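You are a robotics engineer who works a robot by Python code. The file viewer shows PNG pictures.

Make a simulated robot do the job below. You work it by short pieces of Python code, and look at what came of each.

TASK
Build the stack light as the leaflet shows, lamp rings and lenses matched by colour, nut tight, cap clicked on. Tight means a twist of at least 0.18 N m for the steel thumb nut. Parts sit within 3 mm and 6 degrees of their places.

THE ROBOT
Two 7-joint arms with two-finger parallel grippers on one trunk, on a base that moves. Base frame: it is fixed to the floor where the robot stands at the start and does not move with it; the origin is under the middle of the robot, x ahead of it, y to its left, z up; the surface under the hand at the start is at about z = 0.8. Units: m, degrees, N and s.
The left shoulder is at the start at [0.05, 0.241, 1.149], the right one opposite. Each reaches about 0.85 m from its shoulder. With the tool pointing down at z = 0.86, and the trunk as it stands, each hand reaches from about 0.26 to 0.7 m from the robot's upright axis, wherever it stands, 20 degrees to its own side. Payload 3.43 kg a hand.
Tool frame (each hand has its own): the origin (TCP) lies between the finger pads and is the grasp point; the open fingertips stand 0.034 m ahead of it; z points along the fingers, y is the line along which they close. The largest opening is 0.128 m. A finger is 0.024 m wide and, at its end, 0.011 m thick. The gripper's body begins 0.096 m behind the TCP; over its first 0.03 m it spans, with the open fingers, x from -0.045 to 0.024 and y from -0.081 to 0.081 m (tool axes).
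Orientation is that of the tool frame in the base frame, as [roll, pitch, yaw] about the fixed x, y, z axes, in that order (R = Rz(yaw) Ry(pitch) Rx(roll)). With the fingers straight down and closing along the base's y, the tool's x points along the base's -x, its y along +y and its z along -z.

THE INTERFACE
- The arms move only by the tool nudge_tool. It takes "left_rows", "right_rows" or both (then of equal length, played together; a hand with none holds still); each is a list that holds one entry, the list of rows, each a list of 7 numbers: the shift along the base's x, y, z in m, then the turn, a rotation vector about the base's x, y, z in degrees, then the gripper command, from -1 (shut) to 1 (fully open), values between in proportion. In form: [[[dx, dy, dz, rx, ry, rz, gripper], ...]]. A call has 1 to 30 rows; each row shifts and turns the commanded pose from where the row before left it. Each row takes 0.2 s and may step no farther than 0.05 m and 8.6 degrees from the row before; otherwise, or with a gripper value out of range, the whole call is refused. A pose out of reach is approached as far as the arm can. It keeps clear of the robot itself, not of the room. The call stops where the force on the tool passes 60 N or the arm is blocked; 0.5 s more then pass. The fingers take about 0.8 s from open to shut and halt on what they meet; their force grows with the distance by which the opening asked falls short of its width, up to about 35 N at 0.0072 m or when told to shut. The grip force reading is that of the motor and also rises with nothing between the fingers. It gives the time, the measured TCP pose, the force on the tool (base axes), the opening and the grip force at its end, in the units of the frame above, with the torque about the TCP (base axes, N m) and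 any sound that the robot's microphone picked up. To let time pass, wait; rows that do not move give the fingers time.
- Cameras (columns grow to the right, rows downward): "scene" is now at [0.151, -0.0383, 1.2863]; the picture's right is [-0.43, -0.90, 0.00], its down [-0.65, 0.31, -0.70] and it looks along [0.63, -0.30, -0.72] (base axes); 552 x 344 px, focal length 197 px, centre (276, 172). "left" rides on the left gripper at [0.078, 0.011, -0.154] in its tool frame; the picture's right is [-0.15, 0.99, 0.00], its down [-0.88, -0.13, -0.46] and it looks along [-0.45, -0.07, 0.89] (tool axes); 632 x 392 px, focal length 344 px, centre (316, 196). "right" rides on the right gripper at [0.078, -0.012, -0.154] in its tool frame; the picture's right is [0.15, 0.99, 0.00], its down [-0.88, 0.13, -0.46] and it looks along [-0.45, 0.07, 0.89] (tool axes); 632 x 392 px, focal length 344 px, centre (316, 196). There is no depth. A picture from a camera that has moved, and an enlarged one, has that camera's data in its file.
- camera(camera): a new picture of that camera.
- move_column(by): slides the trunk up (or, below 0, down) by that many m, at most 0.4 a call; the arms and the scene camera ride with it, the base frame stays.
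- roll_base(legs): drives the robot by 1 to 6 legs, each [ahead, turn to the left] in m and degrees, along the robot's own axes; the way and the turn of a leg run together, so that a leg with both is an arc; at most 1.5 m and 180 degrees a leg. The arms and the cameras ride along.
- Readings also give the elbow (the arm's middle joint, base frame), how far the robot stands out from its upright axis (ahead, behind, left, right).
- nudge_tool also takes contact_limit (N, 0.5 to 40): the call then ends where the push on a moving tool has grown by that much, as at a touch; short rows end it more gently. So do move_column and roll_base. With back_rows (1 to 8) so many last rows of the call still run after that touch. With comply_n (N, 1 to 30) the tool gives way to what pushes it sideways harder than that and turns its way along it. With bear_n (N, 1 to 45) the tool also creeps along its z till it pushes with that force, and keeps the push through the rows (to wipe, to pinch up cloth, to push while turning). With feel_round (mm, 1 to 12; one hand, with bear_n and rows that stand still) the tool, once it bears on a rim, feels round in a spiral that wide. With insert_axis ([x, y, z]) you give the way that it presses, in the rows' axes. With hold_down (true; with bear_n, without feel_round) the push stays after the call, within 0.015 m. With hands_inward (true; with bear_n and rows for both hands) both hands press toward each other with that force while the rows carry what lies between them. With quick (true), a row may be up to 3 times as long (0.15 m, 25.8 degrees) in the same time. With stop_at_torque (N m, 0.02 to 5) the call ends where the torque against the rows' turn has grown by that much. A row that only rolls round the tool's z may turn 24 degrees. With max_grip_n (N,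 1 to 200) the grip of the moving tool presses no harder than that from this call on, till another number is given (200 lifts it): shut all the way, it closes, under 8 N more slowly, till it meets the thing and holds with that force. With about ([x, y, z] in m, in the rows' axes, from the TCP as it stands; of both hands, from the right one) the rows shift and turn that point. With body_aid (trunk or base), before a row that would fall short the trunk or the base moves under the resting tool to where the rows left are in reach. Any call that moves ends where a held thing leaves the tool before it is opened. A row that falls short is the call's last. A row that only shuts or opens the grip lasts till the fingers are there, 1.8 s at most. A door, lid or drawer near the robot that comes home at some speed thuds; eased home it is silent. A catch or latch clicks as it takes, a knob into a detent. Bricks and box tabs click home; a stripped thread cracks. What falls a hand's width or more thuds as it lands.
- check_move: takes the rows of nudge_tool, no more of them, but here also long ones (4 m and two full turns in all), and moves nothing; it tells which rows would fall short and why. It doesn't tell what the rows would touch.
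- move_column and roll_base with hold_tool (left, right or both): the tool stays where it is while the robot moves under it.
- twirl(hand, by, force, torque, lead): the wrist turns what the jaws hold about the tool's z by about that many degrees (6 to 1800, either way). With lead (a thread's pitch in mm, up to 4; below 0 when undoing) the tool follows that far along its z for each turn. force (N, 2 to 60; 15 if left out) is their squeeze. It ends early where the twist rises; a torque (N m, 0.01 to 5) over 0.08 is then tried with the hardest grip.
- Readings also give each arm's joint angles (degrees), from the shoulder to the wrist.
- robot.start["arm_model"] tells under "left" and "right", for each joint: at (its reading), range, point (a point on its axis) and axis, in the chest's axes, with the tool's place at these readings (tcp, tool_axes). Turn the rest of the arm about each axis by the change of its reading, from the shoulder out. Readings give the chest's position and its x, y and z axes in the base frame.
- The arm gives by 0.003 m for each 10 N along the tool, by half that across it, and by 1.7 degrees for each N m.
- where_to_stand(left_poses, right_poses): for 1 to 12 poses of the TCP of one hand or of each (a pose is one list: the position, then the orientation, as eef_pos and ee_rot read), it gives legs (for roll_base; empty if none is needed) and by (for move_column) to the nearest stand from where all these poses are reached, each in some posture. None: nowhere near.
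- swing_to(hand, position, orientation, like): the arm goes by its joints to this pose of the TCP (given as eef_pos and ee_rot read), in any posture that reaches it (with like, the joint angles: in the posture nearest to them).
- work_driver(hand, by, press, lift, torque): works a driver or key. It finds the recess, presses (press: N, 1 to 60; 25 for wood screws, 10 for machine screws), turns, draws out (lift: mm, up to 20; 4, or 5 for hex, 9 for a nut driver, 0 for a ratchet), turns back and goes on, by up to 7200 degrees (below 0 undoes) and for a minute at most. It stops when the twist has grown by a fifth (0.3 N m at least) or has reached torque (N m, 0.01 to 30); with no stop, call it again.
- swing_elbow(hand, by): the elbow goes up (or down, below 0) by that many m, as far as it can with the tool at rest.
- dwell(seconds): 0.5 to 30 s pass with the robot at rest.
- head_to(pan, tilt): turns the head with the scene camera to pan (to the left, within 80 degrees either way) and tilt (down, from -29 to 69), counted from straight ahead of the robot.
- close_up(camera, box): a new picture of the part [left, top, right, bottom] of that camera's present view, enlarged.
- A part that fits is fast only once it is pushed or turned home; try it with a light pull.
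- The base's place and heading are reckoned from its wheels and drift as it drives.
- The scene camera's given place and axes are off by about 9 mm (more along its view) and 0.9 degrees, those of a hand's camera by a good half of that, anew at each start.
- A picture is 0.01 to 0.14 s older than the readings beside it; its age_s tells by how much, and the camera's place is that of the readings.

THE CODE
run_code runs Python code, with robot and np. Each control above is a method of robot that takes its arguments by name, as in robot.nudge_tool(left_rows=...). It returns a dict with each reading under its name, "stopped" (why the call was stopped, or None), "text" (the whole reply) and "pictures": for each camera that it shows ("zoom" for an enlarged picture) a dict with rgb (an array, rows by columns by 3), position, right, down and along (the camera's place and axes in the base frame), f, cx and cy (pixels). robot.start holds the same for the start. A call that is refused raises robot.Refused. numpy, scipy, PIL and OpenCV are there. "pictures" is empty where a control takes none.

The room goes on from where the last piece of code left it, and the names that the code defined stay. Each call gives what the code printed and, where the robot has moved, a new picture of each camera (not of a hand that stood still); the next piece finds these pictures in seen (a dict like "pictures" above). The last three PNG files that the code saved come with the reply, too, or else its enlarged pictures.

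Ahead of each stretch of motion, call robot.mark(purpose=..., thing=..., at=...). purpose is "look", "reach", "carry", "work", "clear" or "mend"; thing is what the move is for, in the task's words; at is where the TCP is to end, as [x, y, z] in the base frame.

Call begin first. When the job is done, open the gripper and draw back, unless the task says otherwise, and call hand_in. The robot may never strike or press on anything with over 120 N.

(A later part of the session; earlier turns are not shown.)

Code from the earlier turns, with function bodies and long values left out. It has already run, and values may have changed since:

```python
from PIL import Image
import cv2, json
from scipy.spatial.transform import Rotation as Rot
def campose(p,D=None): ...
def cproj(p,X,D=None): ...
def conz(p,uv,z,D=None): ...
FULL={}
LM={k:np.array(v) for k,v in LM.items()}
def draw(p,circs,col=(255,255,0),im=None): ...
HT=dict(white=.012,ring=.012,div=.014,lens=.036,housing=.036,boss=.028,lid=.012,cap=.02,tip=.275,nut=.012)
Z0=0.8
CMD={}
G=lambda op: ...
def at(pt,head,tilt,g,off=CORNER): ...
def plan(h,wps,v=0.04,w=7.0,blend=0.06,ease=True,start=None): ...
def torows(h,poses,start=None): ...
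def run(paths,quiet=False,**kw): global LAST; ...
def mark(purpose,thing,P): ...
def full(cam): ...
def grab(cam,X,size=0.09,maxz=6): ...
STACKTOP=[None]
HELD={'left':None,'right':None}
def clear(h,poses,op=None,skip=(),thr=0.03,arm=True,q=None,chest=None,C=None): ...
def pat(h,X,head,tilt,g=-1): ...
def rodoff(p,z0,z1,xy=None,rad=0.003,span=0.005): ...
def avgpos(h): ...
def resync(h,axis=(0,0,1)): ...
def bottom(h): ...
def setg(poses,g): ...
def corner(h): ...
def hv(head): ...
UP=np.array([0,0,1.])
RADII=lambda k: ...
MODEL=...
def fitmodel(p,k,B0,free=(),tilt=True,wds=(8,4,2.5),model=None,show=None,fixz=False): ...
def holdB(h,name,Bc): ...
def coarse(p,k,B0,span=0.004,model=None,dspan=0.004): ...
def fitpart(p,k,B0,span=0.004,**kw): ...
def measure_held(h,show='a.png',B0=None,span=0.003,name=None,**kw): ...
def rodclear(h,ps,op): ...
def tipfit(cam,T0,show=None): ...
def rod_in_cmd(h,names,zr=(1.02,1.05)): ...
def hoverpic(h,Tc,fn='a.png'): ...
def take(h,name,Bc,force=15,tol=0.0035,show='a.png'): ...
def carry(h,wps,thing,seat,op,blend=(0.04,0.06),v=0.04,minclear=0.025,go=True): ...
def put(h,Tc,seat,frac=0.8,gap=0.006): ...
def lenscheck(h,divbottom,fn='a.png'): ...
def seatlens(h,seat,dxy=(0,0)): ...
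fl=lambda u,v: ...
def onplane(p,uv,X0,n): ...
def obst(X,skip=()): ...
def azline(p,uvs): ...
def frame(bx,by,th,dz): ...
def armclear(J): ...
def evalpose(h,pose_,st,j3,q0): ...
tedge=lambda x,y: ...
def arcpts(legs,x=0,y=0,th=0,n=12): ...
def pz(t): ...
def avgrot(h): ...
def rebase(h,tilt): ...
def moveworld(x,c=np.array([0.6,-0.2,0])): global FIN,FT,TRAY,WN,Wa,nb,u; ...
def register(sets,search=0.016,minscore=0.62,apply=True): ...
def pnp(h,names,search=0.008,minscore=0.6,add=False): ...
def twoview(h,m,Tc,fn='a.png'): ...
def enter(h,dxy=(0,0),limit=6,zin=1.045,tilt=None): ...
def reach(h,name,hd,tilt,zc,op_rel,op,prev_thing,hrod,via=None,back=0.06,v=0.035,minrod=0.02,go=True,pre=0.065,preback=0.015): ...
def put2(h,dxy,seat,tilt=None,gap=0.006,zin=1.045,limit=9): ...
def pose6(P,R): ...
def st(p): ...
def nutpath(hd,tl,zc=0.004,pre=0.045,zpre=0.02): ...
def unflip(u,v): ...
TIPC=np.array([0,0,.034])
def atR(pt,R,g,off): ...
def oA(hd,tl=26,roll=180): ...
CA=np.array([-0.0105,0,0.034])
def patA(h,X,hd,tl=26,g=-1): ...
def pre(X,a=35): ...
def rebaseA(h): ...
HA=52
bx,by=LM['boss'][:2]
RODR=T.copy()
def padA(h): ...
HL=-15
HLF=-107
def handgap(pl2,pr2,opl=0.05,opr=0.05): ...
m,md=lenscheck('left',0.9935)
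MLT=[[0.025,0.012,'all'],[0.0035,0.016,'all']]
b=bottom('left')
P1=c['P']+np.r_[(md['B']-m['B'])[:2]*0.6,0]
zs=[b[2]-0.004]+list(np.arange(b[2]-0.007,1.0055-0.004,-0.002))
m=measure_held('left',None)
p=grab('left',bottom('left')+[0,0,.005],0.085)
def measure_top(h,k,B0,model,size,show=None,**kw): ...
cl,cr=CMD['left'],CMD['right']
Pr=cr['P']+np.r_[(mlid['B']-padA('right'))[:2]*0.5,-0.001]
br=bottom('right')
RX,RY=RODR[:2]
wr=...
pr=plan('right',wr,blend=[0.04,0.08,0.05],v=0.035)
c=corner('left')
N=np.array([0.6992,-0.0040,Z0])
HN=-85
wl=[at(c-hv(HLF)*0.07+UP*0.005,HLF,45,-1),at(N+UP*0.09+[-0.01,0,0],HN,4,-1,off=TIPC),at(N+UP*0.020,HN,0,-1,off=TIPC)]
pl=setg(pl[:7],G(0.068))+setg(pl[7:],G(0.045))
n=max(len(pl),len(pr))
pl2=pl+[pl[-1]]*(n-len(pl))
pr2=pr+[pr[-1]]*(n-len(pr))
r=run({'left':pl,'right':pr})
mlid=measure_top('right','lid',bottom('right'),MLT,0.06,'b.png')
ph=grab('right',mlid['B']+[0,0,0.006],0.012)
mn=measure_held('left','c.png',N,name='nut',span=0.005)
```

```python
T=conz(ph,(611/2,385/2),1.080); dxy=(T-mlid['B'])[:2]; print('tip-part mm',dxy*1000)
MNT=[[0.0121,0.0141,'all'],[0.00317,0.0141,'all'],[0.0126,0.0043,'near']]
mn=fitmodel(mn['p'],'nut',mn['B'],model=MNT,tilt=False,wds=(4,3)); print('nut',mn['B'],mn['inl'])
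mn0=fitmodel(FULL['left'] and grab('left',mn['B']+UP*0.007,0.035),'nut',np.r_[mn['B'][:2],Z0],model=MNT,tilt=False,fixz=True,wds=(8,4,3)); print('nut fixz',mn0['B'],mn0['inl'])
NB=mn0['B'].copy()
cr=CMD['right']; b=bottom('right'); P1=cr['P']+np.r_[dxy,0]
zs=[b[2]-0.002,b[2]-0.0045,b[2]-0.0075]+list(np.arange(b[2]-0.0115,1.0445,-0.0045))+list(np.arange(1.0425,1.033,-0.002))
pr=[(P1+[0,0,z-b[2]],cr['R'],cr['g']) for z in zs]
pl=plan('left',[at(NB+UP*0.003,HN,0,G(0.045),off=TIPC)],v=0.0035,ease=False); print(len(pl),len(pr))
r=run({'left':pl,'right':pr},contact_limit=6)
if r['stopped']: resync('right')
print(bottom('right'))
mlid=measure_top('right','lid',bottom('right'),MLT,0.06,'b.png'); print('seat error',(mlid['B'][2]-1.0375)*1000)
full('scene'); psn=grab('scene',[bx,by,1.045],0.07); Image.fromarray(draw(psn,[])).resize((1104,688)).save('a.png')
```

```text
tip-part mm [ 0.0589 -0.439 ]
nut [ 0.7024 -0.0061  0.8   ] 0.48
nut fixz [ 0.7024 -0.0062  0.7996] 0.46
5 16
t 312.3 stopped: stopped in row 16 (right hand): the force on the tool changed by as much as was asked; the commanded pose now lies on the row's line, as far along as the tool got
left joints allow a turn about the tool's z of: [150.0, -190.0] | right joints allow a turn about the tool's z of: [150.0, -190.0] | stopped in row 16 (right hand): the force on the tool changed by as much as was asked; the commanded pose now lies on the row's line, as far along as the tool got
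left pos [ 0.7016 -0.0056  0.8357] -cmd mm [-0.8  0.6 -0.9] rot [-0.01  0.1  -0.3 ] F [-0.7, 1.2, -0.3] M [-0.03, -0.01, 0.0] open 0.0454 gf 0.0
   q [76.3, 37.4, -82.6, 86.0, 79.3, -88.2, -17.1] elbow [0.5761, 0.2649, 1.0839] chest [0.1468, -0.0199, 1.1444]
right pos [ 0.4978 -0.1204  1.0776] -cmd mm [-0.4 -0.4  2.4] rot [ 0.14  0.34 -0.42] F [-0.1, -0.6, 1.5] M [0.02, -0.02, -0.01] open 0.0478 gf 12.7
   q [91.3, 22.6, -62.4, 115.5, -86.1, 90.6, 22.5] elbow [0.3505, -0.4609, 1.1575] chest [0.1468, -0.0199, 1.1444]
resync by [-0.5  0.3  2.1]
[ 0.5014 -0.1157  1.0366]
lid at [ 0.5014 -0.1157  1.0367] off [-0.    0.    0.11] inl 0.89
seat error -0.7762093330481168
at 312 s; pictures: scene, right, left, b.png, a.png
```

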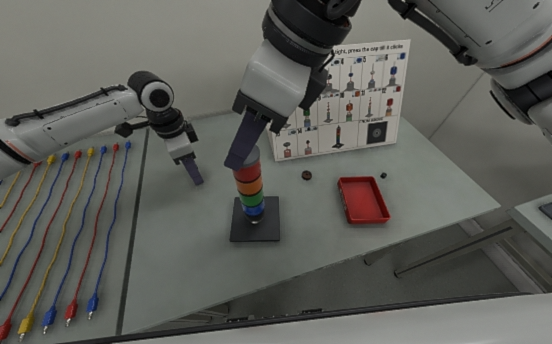

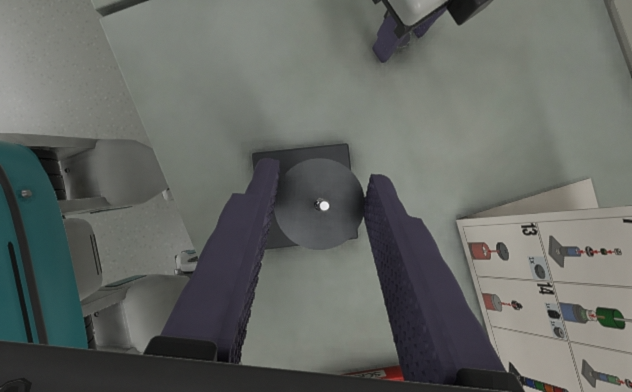

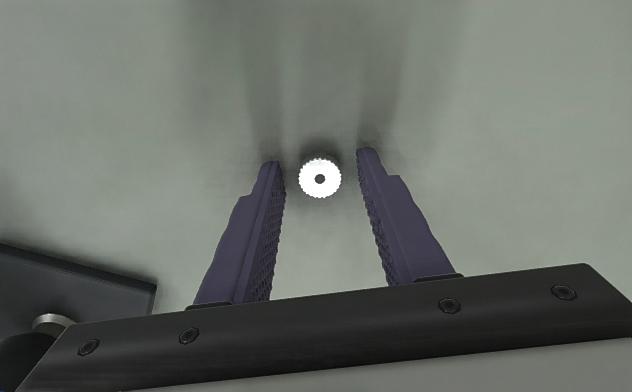

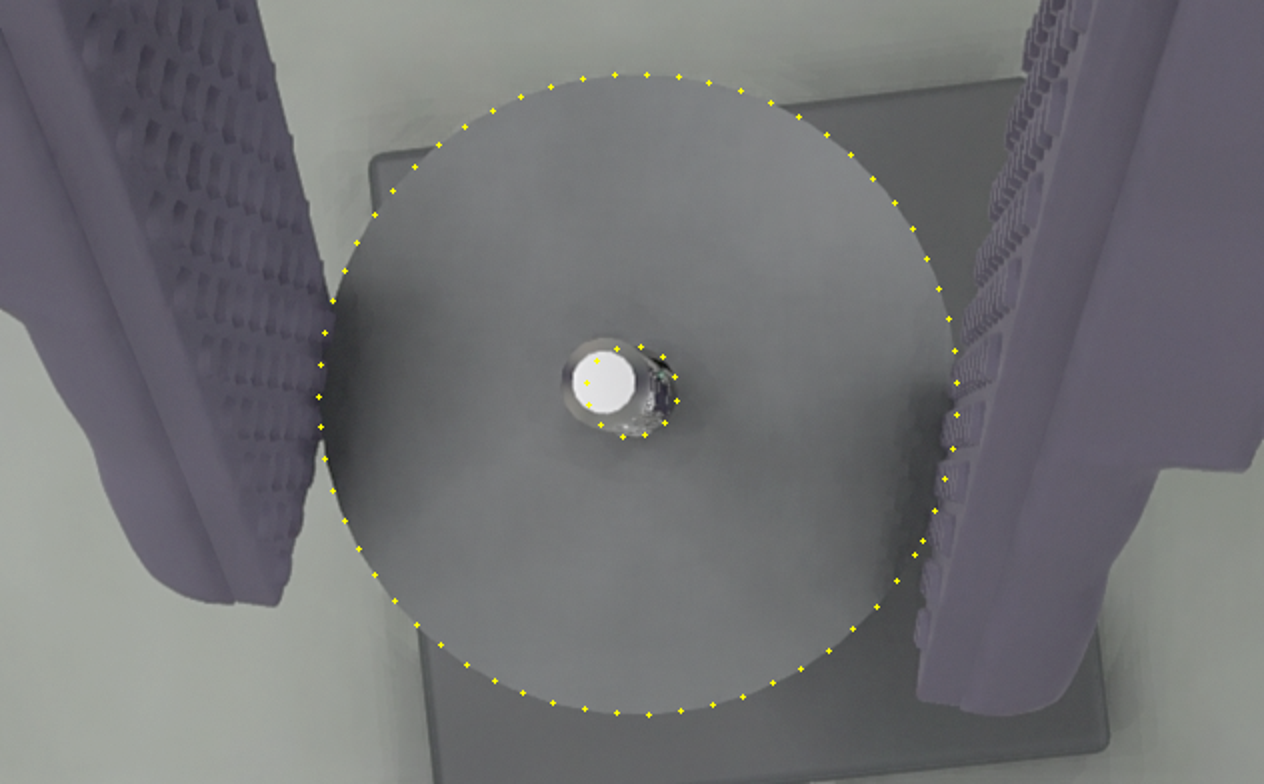

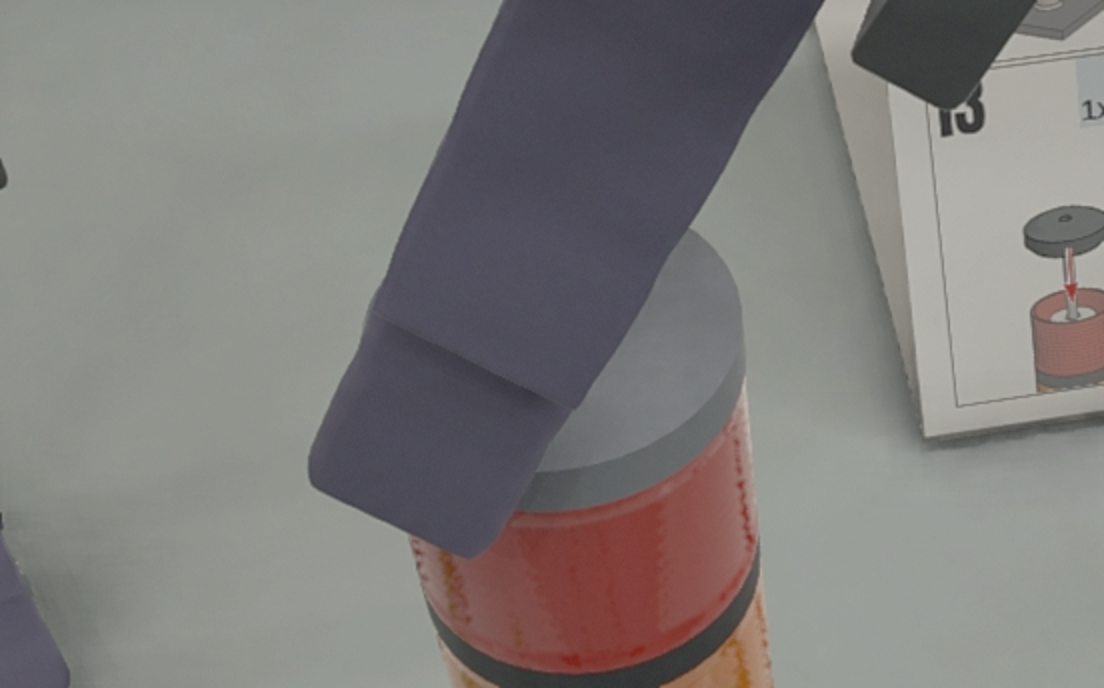

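```python
STACKTOP[0]=1.0535
def nutfit(B0,fixz=True,show=None,h='left',size=0.035):
    full(h); p=grab(h,np.array(B0)+UP*0.007,size)
    B=coarse(p,'nut',np.array(B0,float),0.002,MNT,dspan=0.0)
    if fixz:
        o,_=campose(p); B=o+(B-o)*(B0[2]-o[2])/(B[2]-o[2])
    m=fitmodel(p,'nut',B,model=[[0.0121,0.0141,'all'],[0.00317,0.0141,'all'],[0.00317,0.0141,'all'],[0.00317,0.0141,'all'],[0.0126,0.0043,'near']],tilt=False,fixz=fixz,wds=(5,4,3),show=show); m['p']=p
    c=CMD[h]; print('nut',m['B'],'in tool mm',(c['R'].T@(m['B']-c['P'])*1000).round(2),'inl',m['inl']); return m
mn=nutfit(NB,True,'a.png'); mn1=nutfit(NB,False)
print(avgpos('left')-CMD['left']['P'], np.degrees(Rot.from_matrix(avgrot('left')@CMD['left']['R'].T).as_rotvec()))
```

```text
nut [ 0.7022 -0.0055  0.7996] in tool mm [ 0.67 -0.12 37.  ] inl 0.57
nut [ 0.7022 -0.0053  0.8003] in tool mm [ 0.94 -0.1  36.38] inl 0.59
[-0.0005  0.0002 -0.0001] [-0.0195  0.0889 -0.2291]
at 312 s; pictures: a.png
```

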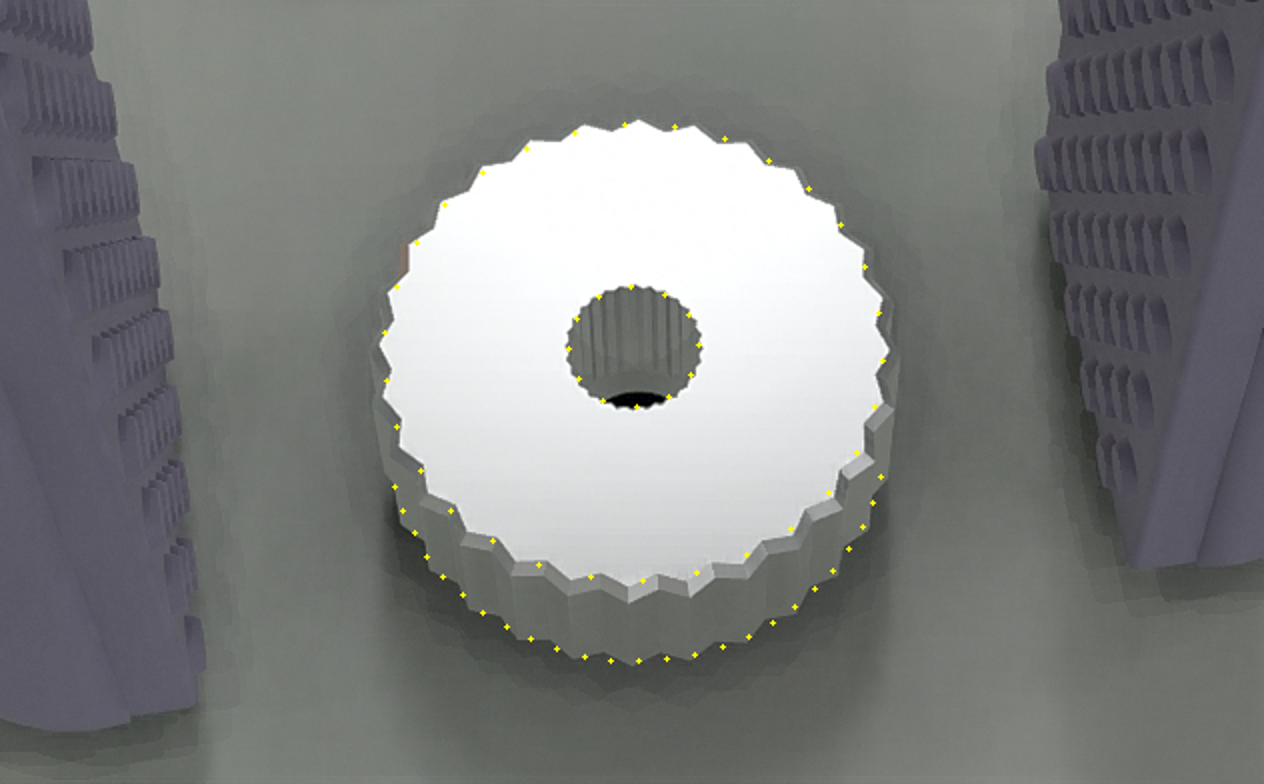

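```python
cl,cr=CMD['left'],CMD['right']; Pl=cl['P']+cl['R']@np.array([0.00075,-0.0001,0])
mark('reach','steel thumb nut',Pl)
r=run({'left':[(Pl,cl['R'],cl['g']),(Pl,cl['R'],-1)],'right':[(cr['P'],cr['R'],G(0.068))]*2},max_grip_n=18)
HELD['right']=None
mn=nutfit(mn['B'],True,'a.png'); holdB('left','nut',mn['B'])
b=bottom('left'); HV=-100
wl=[pat('left',b+UP*0.12,HN-2,0),pat('left',[0.585,-0.07,1.105],HV+3,0),pat('left',[bx,by,1.094],HV,0)]
pl=plan('left',wl,blend=[0.07,0.06],v=0.03); clear('left',pl,op=0.026,thr=0.05)
c=padA('right'); CP=np.r_[LM['cap'][:2],Z0]; HC=-5
wr=[atR(c-hv(HA)*0.08+UP*0.02,oA(HA),-1,CA),atR([0.455,-0.38,1.0],oA(20,14),-1,TIPC),atR(CP+UP*0.09+[0,0.01,0],oA(HC,1),-1,TIPC),atR(CP+UP*0.035,oA(HC,0),-1,TIPC)]
pr=plan('right',wr,blend=[0.03,0.08,0.04],v=0.033); pr=setg(pr[:7],G(0.068))+setg(pr[7:],G(0.034)); clear('right',pr,thr=0.05)
n=max(len(pl),len(pr)); pl2=pl+[pl[-1]]*(n-len(pl)); pr2=pr+[pr[-1]]*(n-len(pr)); print(handgap(pl2,pr2))
print(robot.check_move(left_rows=[torows('left',pl2)],right_rows=[torows('right',pr2)])['text'])
for P,R,g in pl[-8:]: print((P+R@HELD['left']['off']).round(4))
```

```text
t 314.0 stopped: None
left joints allow a turn about the tool's z of: [150.0, -190.0] | right joints allow a turn about the tool's z of: [150.0, -190.0]
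left pos [ 0.7008 -0.0046  0.8365] -cmd mm [-1.4  0.8 -0.1] rot [-0.01  0.1  -0.3 ] F [-0.3, -1.0, 0.1] M [-0.04, 0.02, 0.0] open 0.0242 gf 16.6
   q [76.2, 37.6, -82.5, 86.3, 79.3, -88.2, -17.0] elbow [0.5761, 0.2649, 1.0839] chest [0.1468, -0.0199, 1.1445]
right pos [ 0.4978 -0.1204  1.0777] -cmd mm [-0.4 -0.4  0.4] rot [ 0.14  0.34 -0.42] F [0.4, -0.3, 0.5] M [0.02, 0.02, -0.02] open 0.0679 gf 0.1
   q [91.3, 22.6, -62.4, 115.5, -86.1, 90.6, 22.5] elbow [0.3505, -0.4609, 1.1575] chest [0.1468, -0.0199, 1.1445]
nut [ 0.7022 -0.0055  0.7996] in tool mm [-0.02  0.   37.  ] inl 0.59
17 rows; near: {'table': (0.015, 0), 'rod': (0.018, 15), 'stack': (0.043, 16), 'part-rod': (0.015, 15), 'part-stack': (0.04, 16)}
   ik err 0.0002 q end [ 113.   17.  -75.   96.  115. -108.    6.] min [  77.   17.  -82.   86.   80. -111.  -17.] max [113.  38. -72.  96. 115. -89.   6.] elbow [0.56  0.162 1.267]
18 rows; near: {'table': (0.035, 17), 'rod': (0.03, 0), 'tray': (0.016, 17), 'stack': (0.008, 0), 'cap': (0.025, 17)}
   ik err 0.0001 q end [ 69.  61. -70.  98. -99.  93.  20.] min [ 69.  24. -70.  98. -99.  91.  20.] max [ 91.  63. -55. 125. -77. 100.  22.] elbow [ 0.169 -0.564  1.093]
[0.148, 0.165, 0.191, 0.218, 0.231, 0.233, 0.232, 0.233, 0.241, 0.249, 0.263, 0.279, 0.293, 0.29, 0.291, 0.292, 0.293, 0.297]
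every row is in reach
[ 0.6253 -0.0478  1.0414]
[ 0.6102 -0.0561  1.0646]
[ 0.5919 -0.0661  1.0845]
[ 0.5693 -0.0785  1.0973]
[ 0.5441 -0.0922  1.0996]
[ 0.5225 -0.1039  1.0968]
[ 0.5081 -0.1117  1.0949]
[ 0.5009 -0.1156  1.094 ]
at 314 s; pictures: scene, right, left, a.png
```

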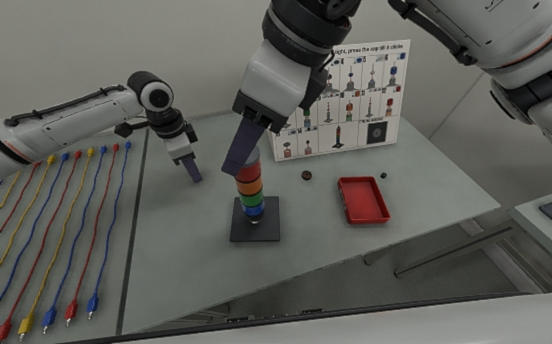

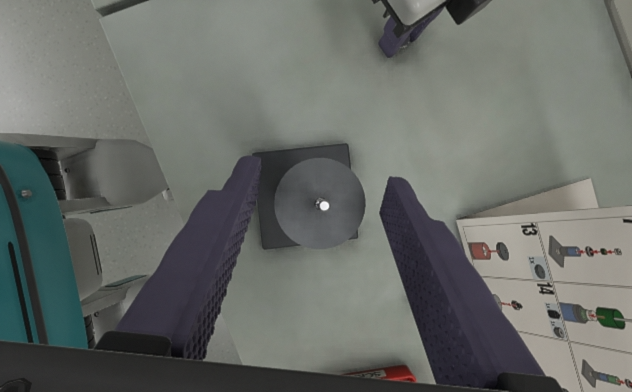

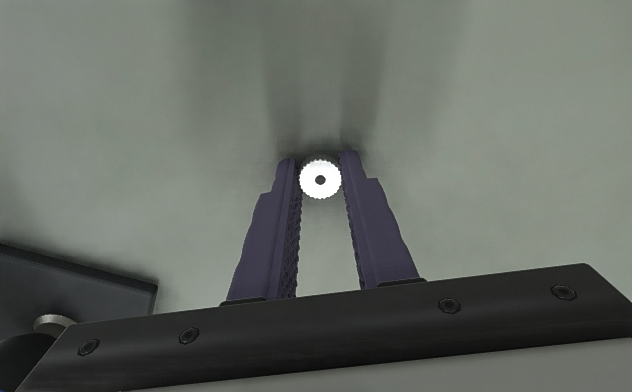

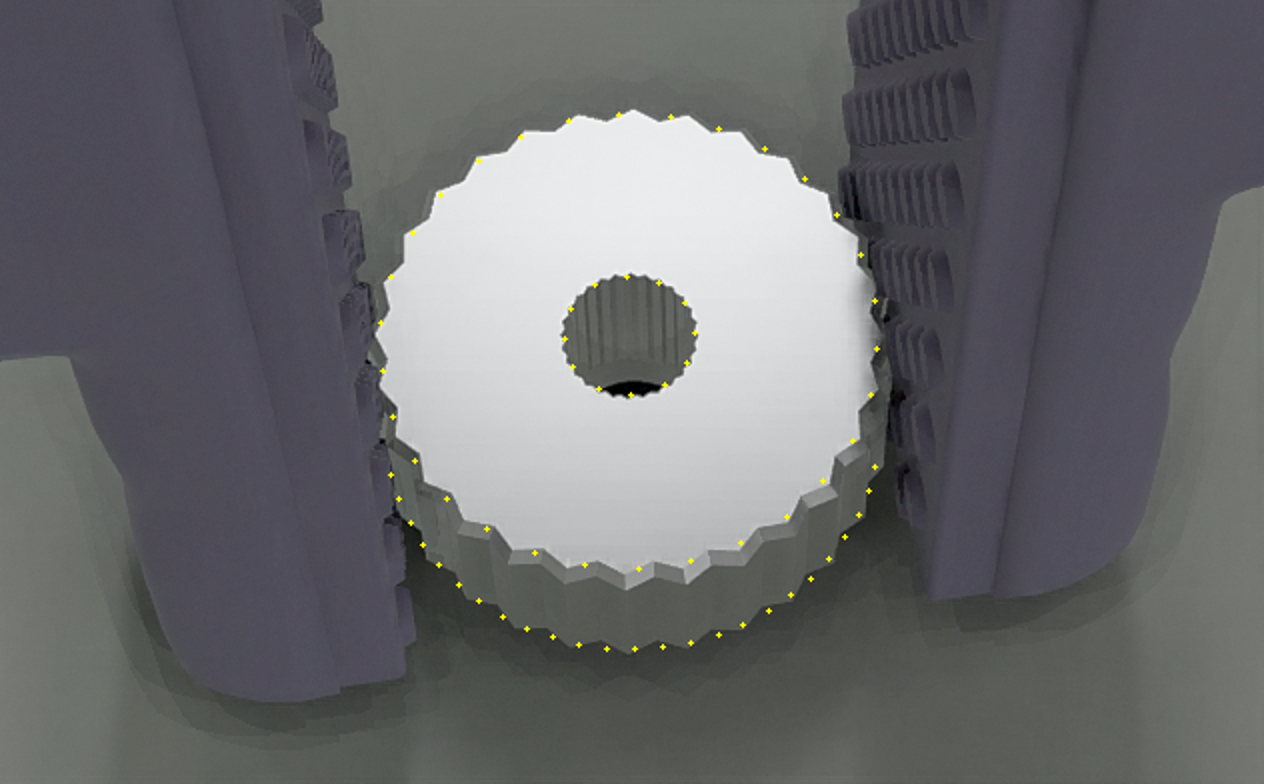

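```python
wl=[pat('left',b+UP*0.12,HN-2,0),pat('left',[0.585,-0.07,1.118],HV+3,0),pat('left',[bx,by,1.094],HV,0)]
pl=plan('left',wl,blend=[0.07,0.06],v=0.03)
mark('carry','steel thumb nut',pl[-1][0]-UP*0.016); r=run({'left':pl,'right':pr})
mn=nutfit(bottom('left'),False,None); mn=nutfit(bottom('left'),True,None)
p=grab('left',[bx,by,1.07],0.075); Image.fromarray(draw(p,[(np.array([bx,by,1.0495]),0.025),(np.array([bx,by,1.0535]),0.0035)])[::-1,::-1]).resize((1264,784)).save('a.png')
full('scene'); psn=grab('scene',[bx,by,1.08],0.05); Image.fromarray(draw(psn,[])).resize((1104,688)).save('b.png')
```

```text
t 318.1 stopped: None
left joints allow a turn about the tool's z of: [180.0, -200.0] | right joints allow a turn about the tool's z of: [150.0, -190.0]
left pos [ 0.5008 -0.1146  1.1317] -cmd mm [-0.1  1.   0.7] rot [ 0.02  0.1  -0.2 ] F [0.8, -0.7, -0.9] M [0.01, -0.02, 0.01] open 0.0242 gf 16.8
   q [122.6, 18.4, -86.7, 96.0, 122.5, -99.4, 1.0] elbow [0.5404, 0.1745, 1.3067] chest [0.1469, -0.02, 1.1448]
right pos [ 0.4641 -0.5089  0.8688] -cmd mm [-0.3 -0.7  0.2] rot [ 0.32  0.17 -0.1 ] F [0.6, 0.1, 0.1] M [0.01, -0.01, 0.0] open 0.0336 gf 0.2
   q [68.7, 61.3, -69.3, 97.5, -99.4, 93.2, 19.1] elbow [0.1699, -0.5638, 1.089] chest [0.1469, -0.02, 1.1448]
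nut [ 0.5008 -0.1156  1.0942] in tool mm [ 0.03 -0.02 36.8 ] inl 0.48
nut [ 0.5008 -0.1157  1.094 ] in tool mm [-0.05 -0.03 37.  ] inl 0.52
at 318 s; pictures: scene, right, left, a.png, b.png
```

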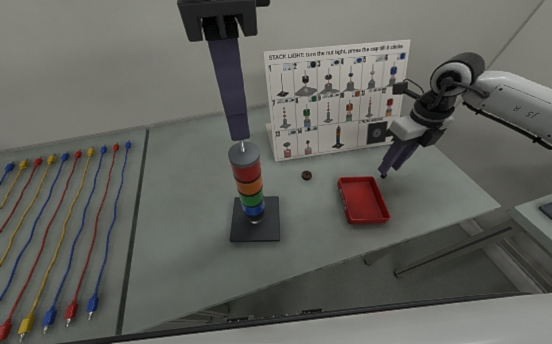

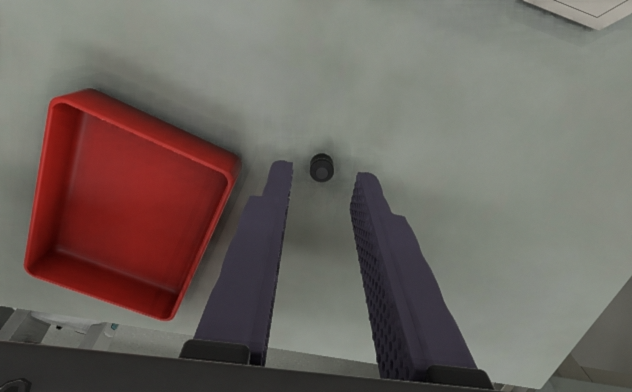

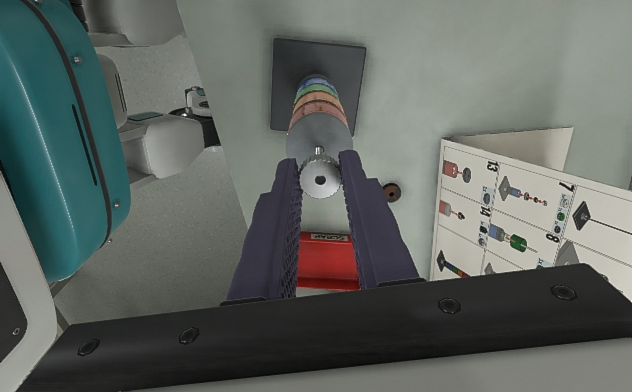

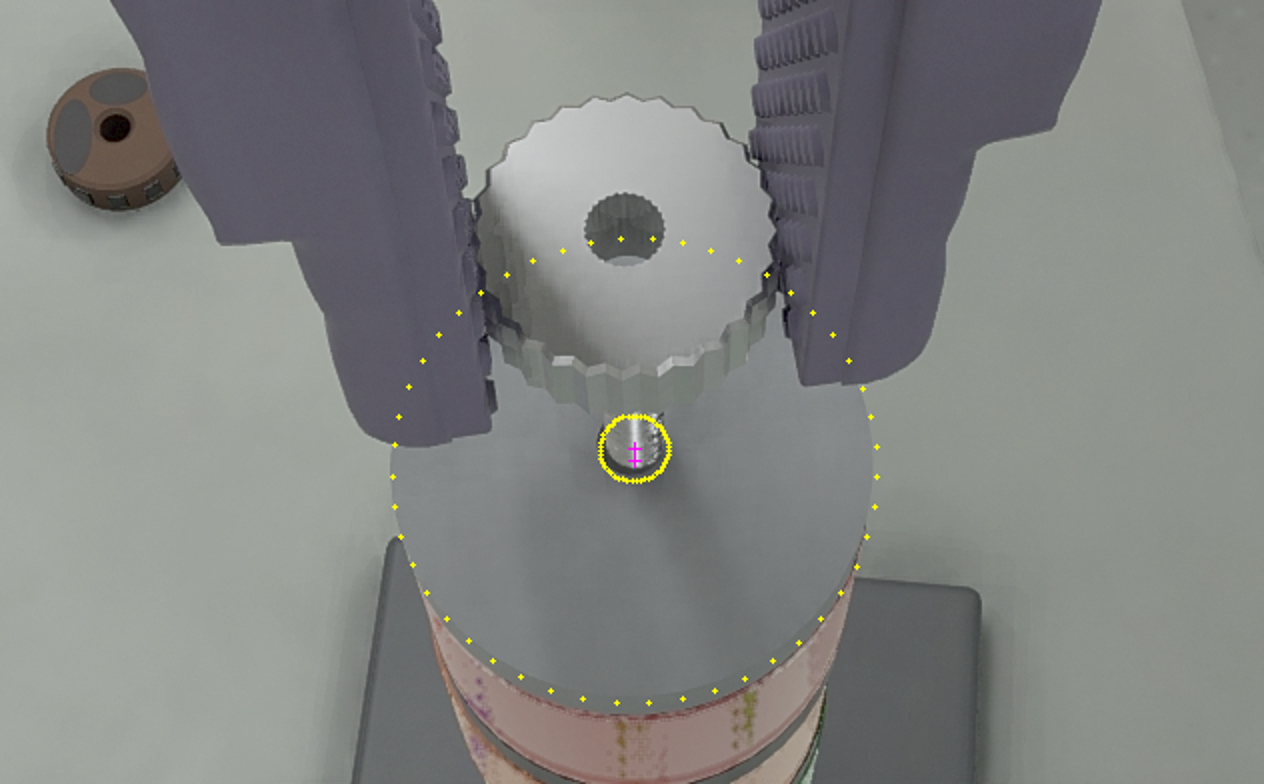

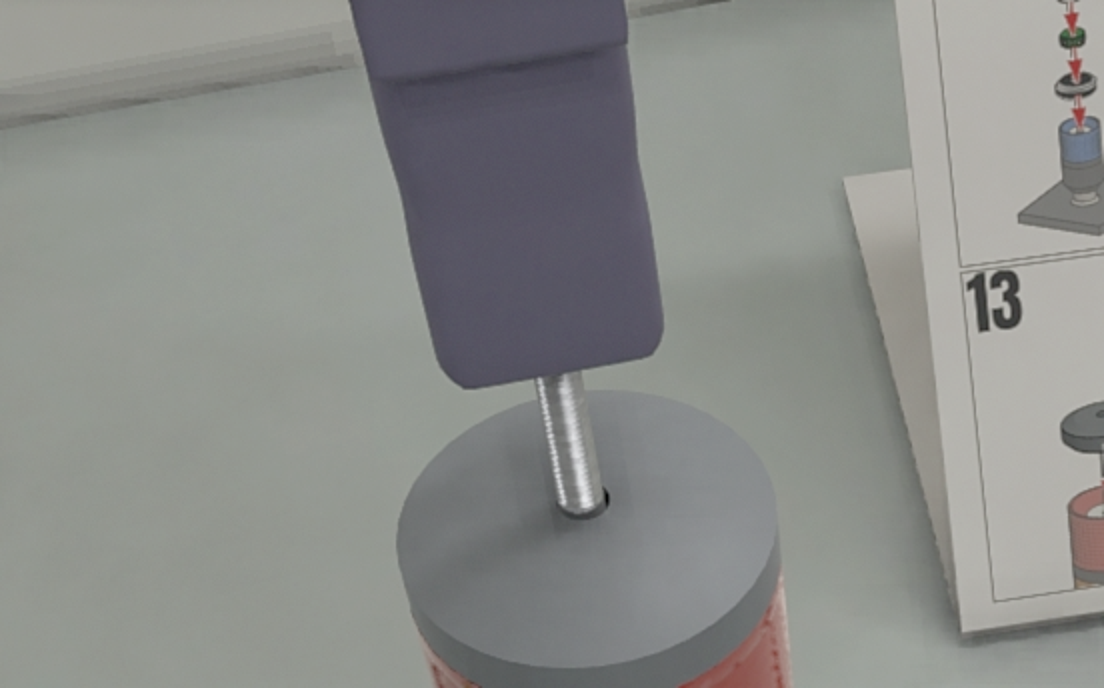

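```python
p=grab('left',[bx,by,1.052],0.06)
MLN=[[0.025,0.012,'near'],[0.025,0.004,'near'],[0.0035,0.016,'near']]
for z in (1.0368,1.0375):
    f=fitmodel(p,'lid',np.array([bx,by,z]),model=MLN,tilt=False,fixz=True,wds=(4,2.5,2),show='a.png'); print('lid by left',((f['B']-[bx,by,z])*1000).round(2),f['inl'])
f=fitmodel(p,'lid',np.array([bx,by,1.0372]),model=MLN,tilt=False,wds=(4,2.5,2)); print('free z',f['B'],f['inl'])
pz_=grab('left',[bx,by,1.058],0.02); ro=rodoff(pz_,1.055,1.061); print('rod left',ro['off']*1000,ro['n'],ro['score'])
ps_=grab('scene',[bx,by,1.075],0.05); ro=rodoff(ps_,1.057,1.074); print('rod scene',ro['off']*1000,ro['n'],ro['score'])
fs=fitmodel(ps_,'lid',np.array([bx,by,1.0372]),model=[[0.025,0.012,'all']],tilt=False,wds=(5,3,2)); print('lid by scene',fs['B'],fs['inl'])
# finger edges in the scene picture
c=CMD['left']; im=np.clip((ps_['rgb']/255.)**0.6*255,0,255).astype(np.uint8); im=cv2.resize(im,None,fx=2,fy=2,interpolation=cv2.INTER_CUBIC)
for sgn in (-1,1):
    for xx in (-.012,0,.012):
        X=np.array([[xx,sgn*0.018,z] for z in np.linspace(0.0,0.034,8)])@c['R'].T+c['P']
        for uu,vv in cproj(ps_,X)*2: cv2.circle(im,(int(uu),int(vv)),2,(255,255,0) if sgn<0 else (0,255,255),-1)
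for uu,vv in cproj(ps_,np.array([[bx,by,z] for z in np.linspace(1.054,1.08,8)]))*2: cv2.circle(im,(int(uu),int(vv)),2,(255,0,0),-1)
Image.fromarray(im).save('b.png')
Image.fromarray(draw(pz_,[])[::-1,::-1]).resize((1264,784)).save('c.png')
```

```text
lid by left [ 0.04 -0.95  0.  ] 0.81
lid by left [ 0.09 -0.79 -0.  ] 0.83
free z [ 0.501  -0.1164  1.0377] 0.84
rod left -0.07500000000004811 [ 0.9619 -0.2733  0.    ] 0.9225906729698181
rod scene -0.15000000000004765 [0.2083 0.9781 0.    ] 0.8213300108909607
lid by scene [ 0.5014 -0.1161  1.0359] 0.94
at 318 s; pictures: a.png, b.png, c.png
```

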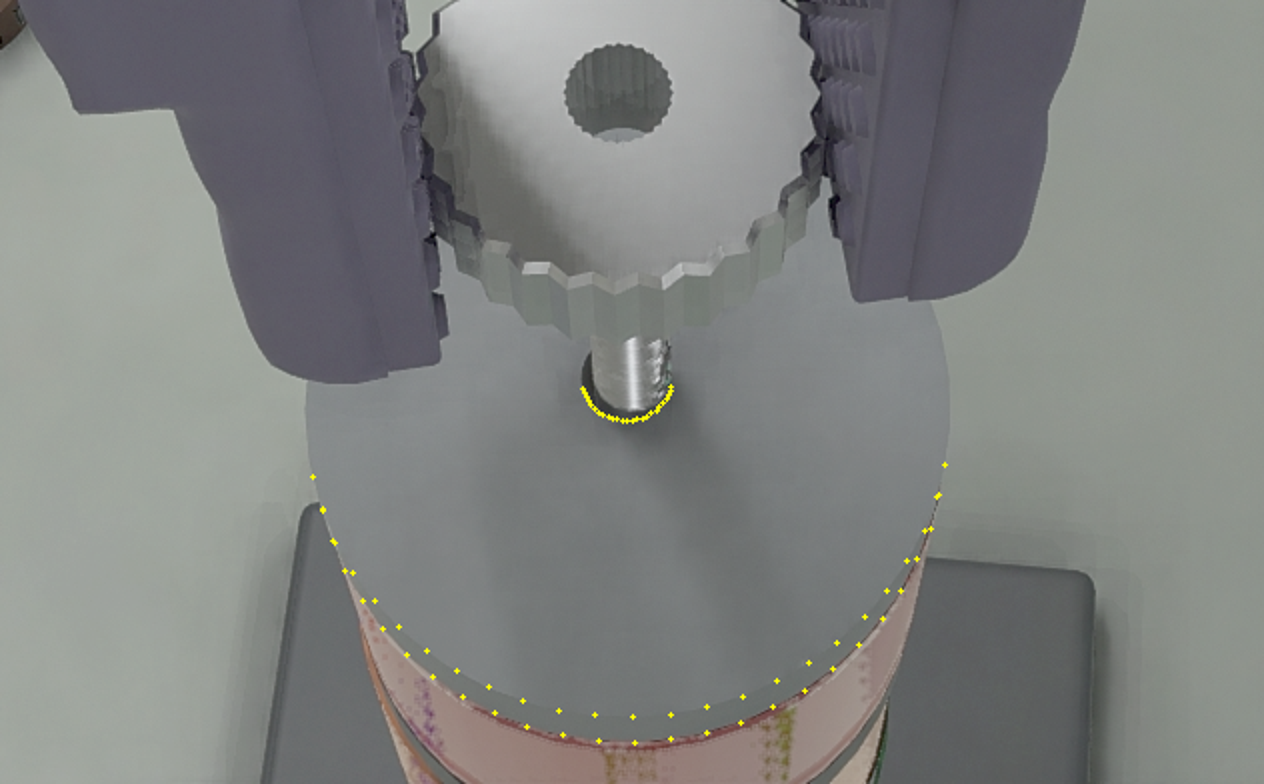

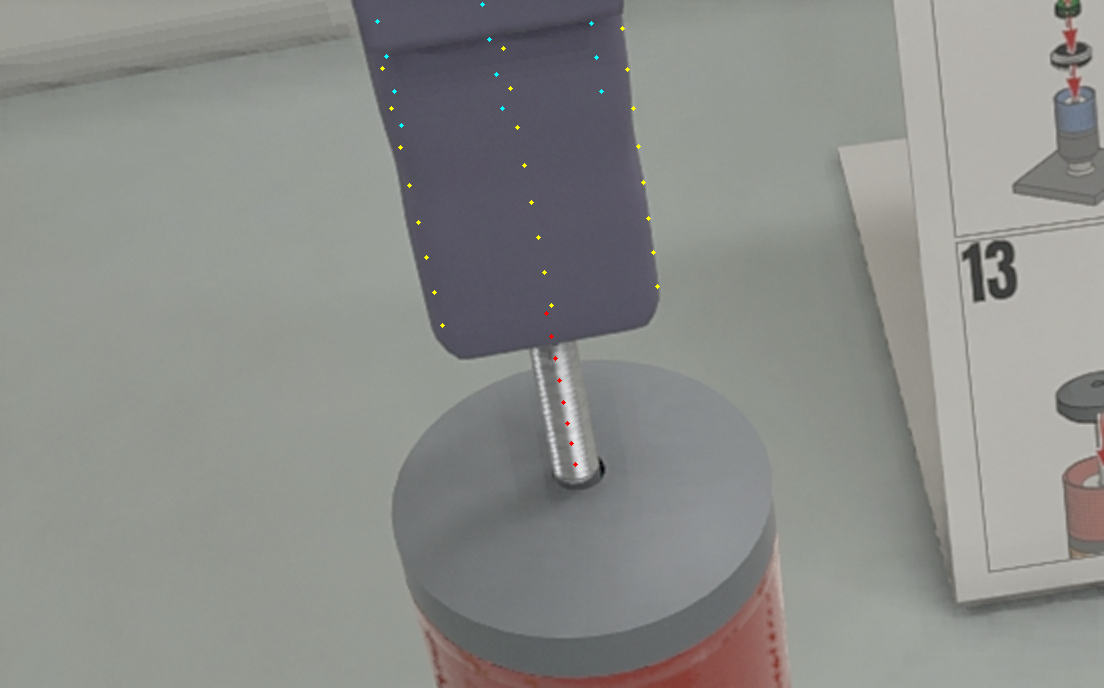

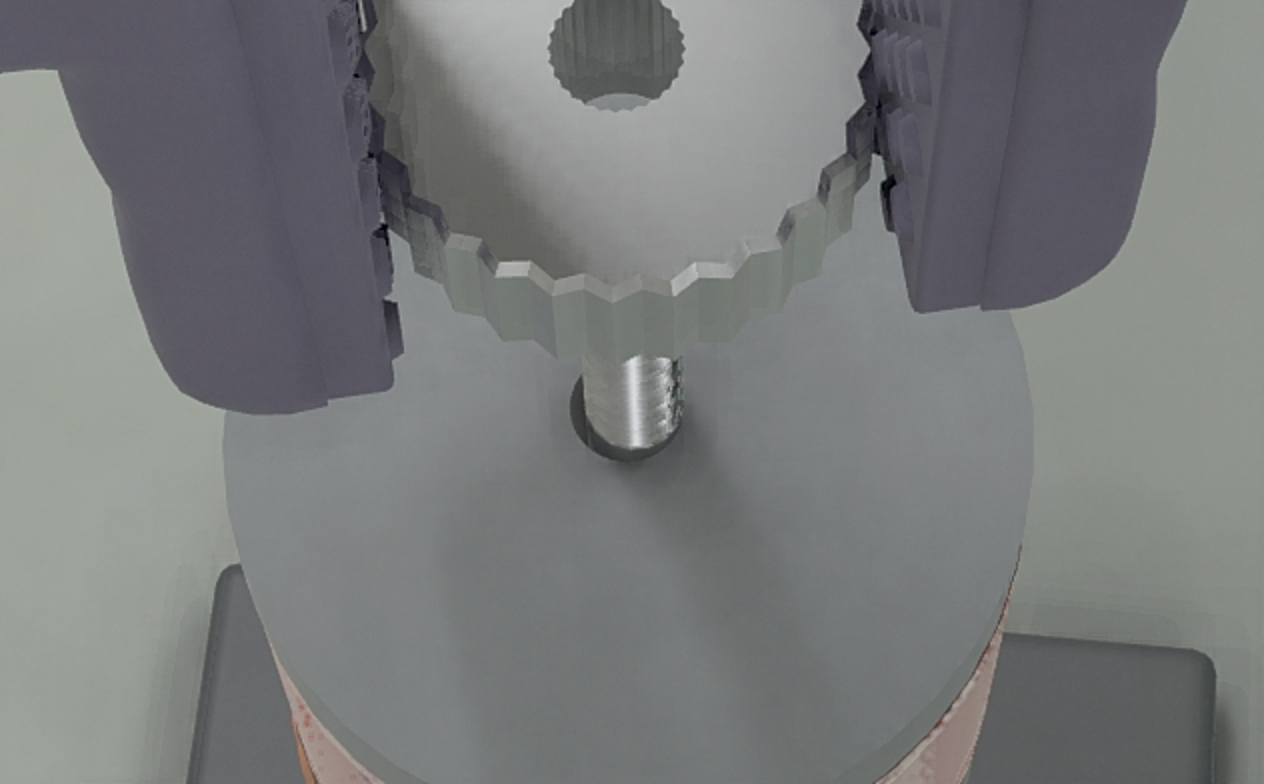

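```python
c=CMD['left']; b=bottom('left'); P1=c['P']+[-0.00015,-0.0005,0]
zs=[1.091,1.087,1.0835]+list(np.arange(1.0815,1.052,-0.0015))
r=run({'left':[(P1+[0,0,z-b[2]],c['R'],c['g']) for z in zs]},contact_limit=4)
print(r['text'])
if r['stopped']: resync('left')
print(bottom('left'))
mn=nutfit(bottom('left'),False,'a.png')
```

```text
t 323.1 stopped: stopped in row 23 (left hand): the force on the tool changed by as much as was asked; the commanded pose now lies on the row's line, as far along as the tool got
left joints allow a turn about the tool's z of: [180.0, -200.0] | stopped in row 23 (left hand): the force on the tool changed by as much as was asked; the commanded pose now lies on the row's line, as far along as the tool got
left pos [ 0.5015 -0.1149  1.0947] -cmd mm [0.8 1.2 4.7] rot [ 0.02  0.1  -0.2 ] F [0.1, -0.7, 0.0] M [-0.04, -0.02, 0.01] open 0.0242 gf 16.9
   q [120.1, 19.3, -89.2, 100.3, 119.9, -95.1, 2.4] elbow [0.5493, 0.1824, 1.2934] chest [0.1477, -0.0197, 1.1437]
t: 323.1
left_eef_pos: [0.5015, -0.1149, 1.0947]
left_ee_rot: [-179.9, 0.0, 79.8]
left_force: [0.1, -0.7, 0.0]
left_moment: [-0.04, -0.02, 0.01]
left_opening: 0.0242
left_gripper_force: 16.9
left_joint angles: [120.1, 19.3, -89.2, 100.3, 119.9, -95.1, 2.4]
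left_elbow: [0.5493, 0.1824, 1.2934]
right_eef_pos: [0.4639, -0.5087, 0.869]
right_ee_rot: [-179.7, 0.1, -5.1]
right_force: [0.2, 0.4, -0.6]
right_moment: [-0.04, 0.01, -0.03]
right_opening: 0.0336
right_gripper_force: 0.0
right_joint angles: [68.8, 61.3, -69.2, 97.6, -99.3, 93.3, 19.2]
right_elbow: [0.1703, -0.5615, 1.0902]
left joints allow a turn about the tool's z of: [180.0, -200.0]
trunk travel left (down, up): [-0.315, 0.086]
robot x, y, heading: [0.1449, -0.0159, -20.3]
stands out: [0.561, 0.28, 0.376, 0.572]
chest position: [0.1477, -0.0197, 1.1437]
chest axes: [[0.9396, -0.3423, 0.0], [0.3423, 0.9396, 0.0], [0.0, 0.0, 1.0]]
head pan, tilt: [-5.1, 52.1]
stopped in row 23 (left hand): the force on the tool changed by as much as was asked; the commanded pose now lies on the row's line, as far along as the tool got
resync by [0.6 1.  4.6]
[ 0.5007 -0.1161  1.0576]
nut [ 0.5009 -0.1158  1.0586] in tool mm [ 0.35  0.11 35.93] inl 0.45
at 323 s; pictures: scene, left, a.png
```

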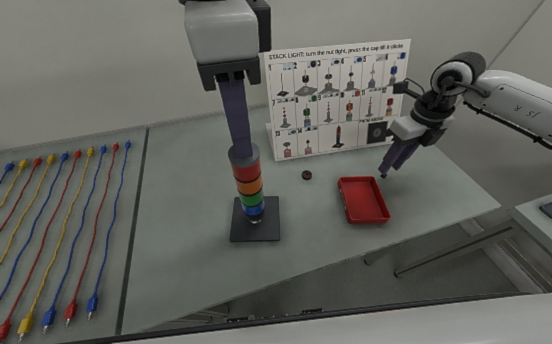

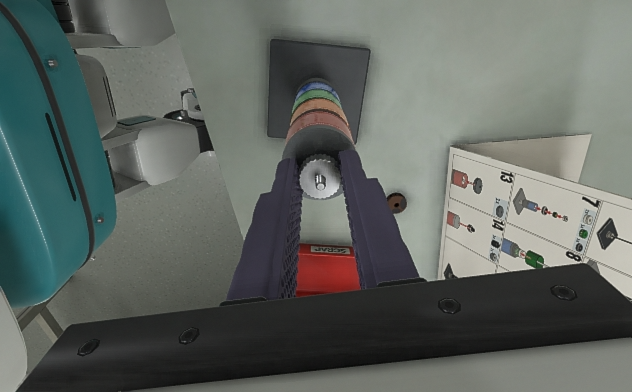

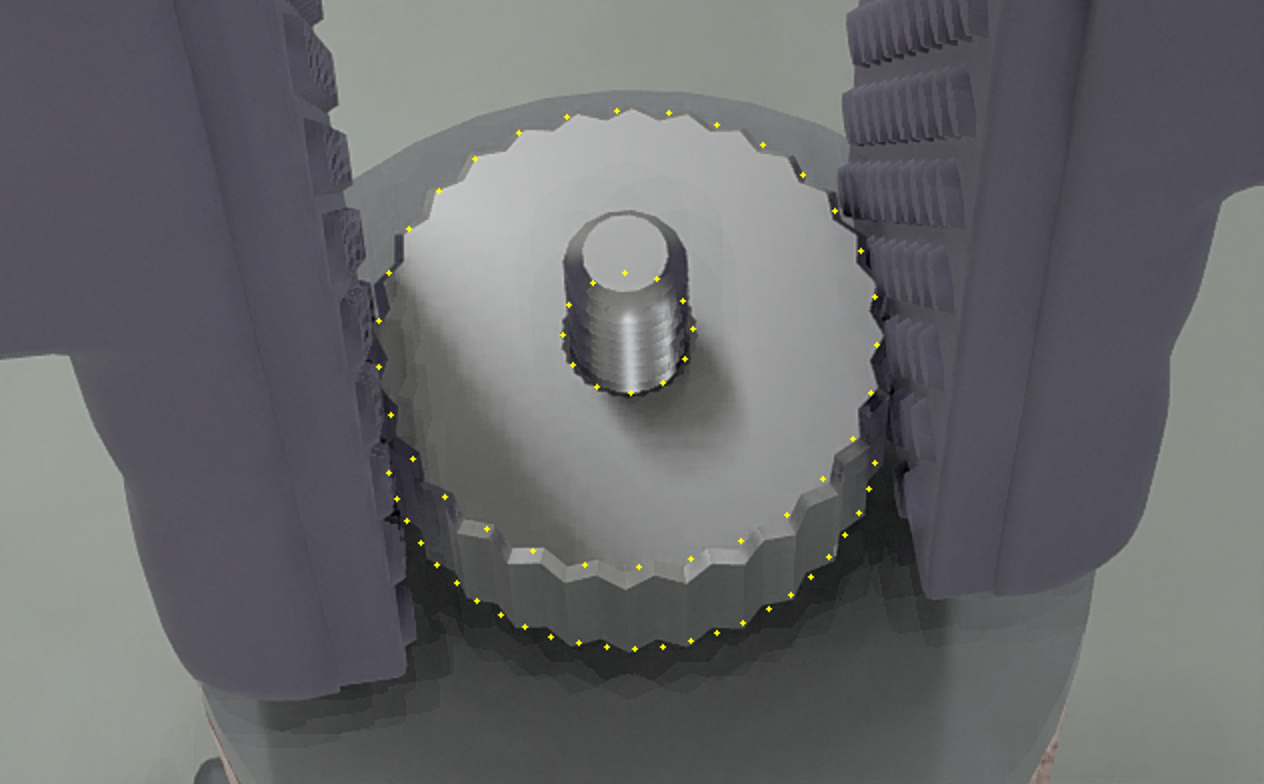

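```python
full('scene'); PLATE0=grab('scene',[bx,by,0.81],0.17)
z0=avgpos('left')[2]
mark('work','steel thumb nut',CMD['left']['P']-UP*0.004)
r=robot.twirl(hand='left',by=720,force=15,torque=0.25,lead=1.0); LAST=r; print(r['text'])
hd=rebase('left',0); CMD['left']['g']=G(r['left_opening']); print('hand sank',(z0-CMD['left']['P'][2])*1000)
mn=nutfit(np.r_[CMD['left']['P'][:2],1.0556],False,'a.png')
full('scene'); psn=grab('scene',[bx,by,1.06],0.05); Image.fromarray(draw(psn,[])).resize((1104,688)).save('b.png')
```

```text
t: 369.8
left_eef_pos: [0.501, -0.1155, 1.0916]
left_ee_rot: [-179.5, 0.6, 79.3]
left_force: [0.5, 0.4, -0.1]
left_mean force: [0.02, 0.16, 0.05]
left_moment: [0.0, -0.01, -0.01]
left_opening: 0.0389
left_gripper_force: 0.0
left_joint angles: [105.5, 17.5, -72.7, 100.5, 109.8, -107.5, 7.7]
left_elbow: [0.5728, 0.1614, 1.2302]
right_eef_pos: [0.4639, -0.5088, 0.8691]
right_ee_rot: [-179.7, 0.1, -5.1]
right_force: [-0.5, -0.1, -0.5]
right_mean force: [0.22, -0.15, -0.07]
right_moment: [0.0, -0.02, 0.0]
right_opening: 0.0336
right_gripper_force: 0.2
right_joint angles: [68.9, 61.3, -69.2, 97.6, -99.2, 93.4, 19.2]
right_elbow: [0.1703, -0.5615, 1.0902]
trunk travel left (down, up): [-0.315, 0.086]
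robot x, y, heading: [0.1449, -0.0159, -20.3]
stands out: [0.561, 0.28, 0.376, 0.572]
chest position: [0.1486, -0.0197, 1.1429]
chest axes: [[0.9396, -0.3423, 0.0], [0.3423, 0.9396, 0.0], [0.0, 0.0, 1.0]]
head pan, tilt: [-5.1, 52.1]
fingers rolled: 720.0
strokes: 6
left heading -100.79 rot diff [-0.48  0.59  0.  ] [ 0.5014 -0.1159  1.0922]
hand sank 2.421999408339204
nut [ 0.5015 -0.1155  1.0565] in tool mm [ 0.42  0.06 35.64] inl 0.49
at 370 s; pictures: scene, left, a.png, b.png
```

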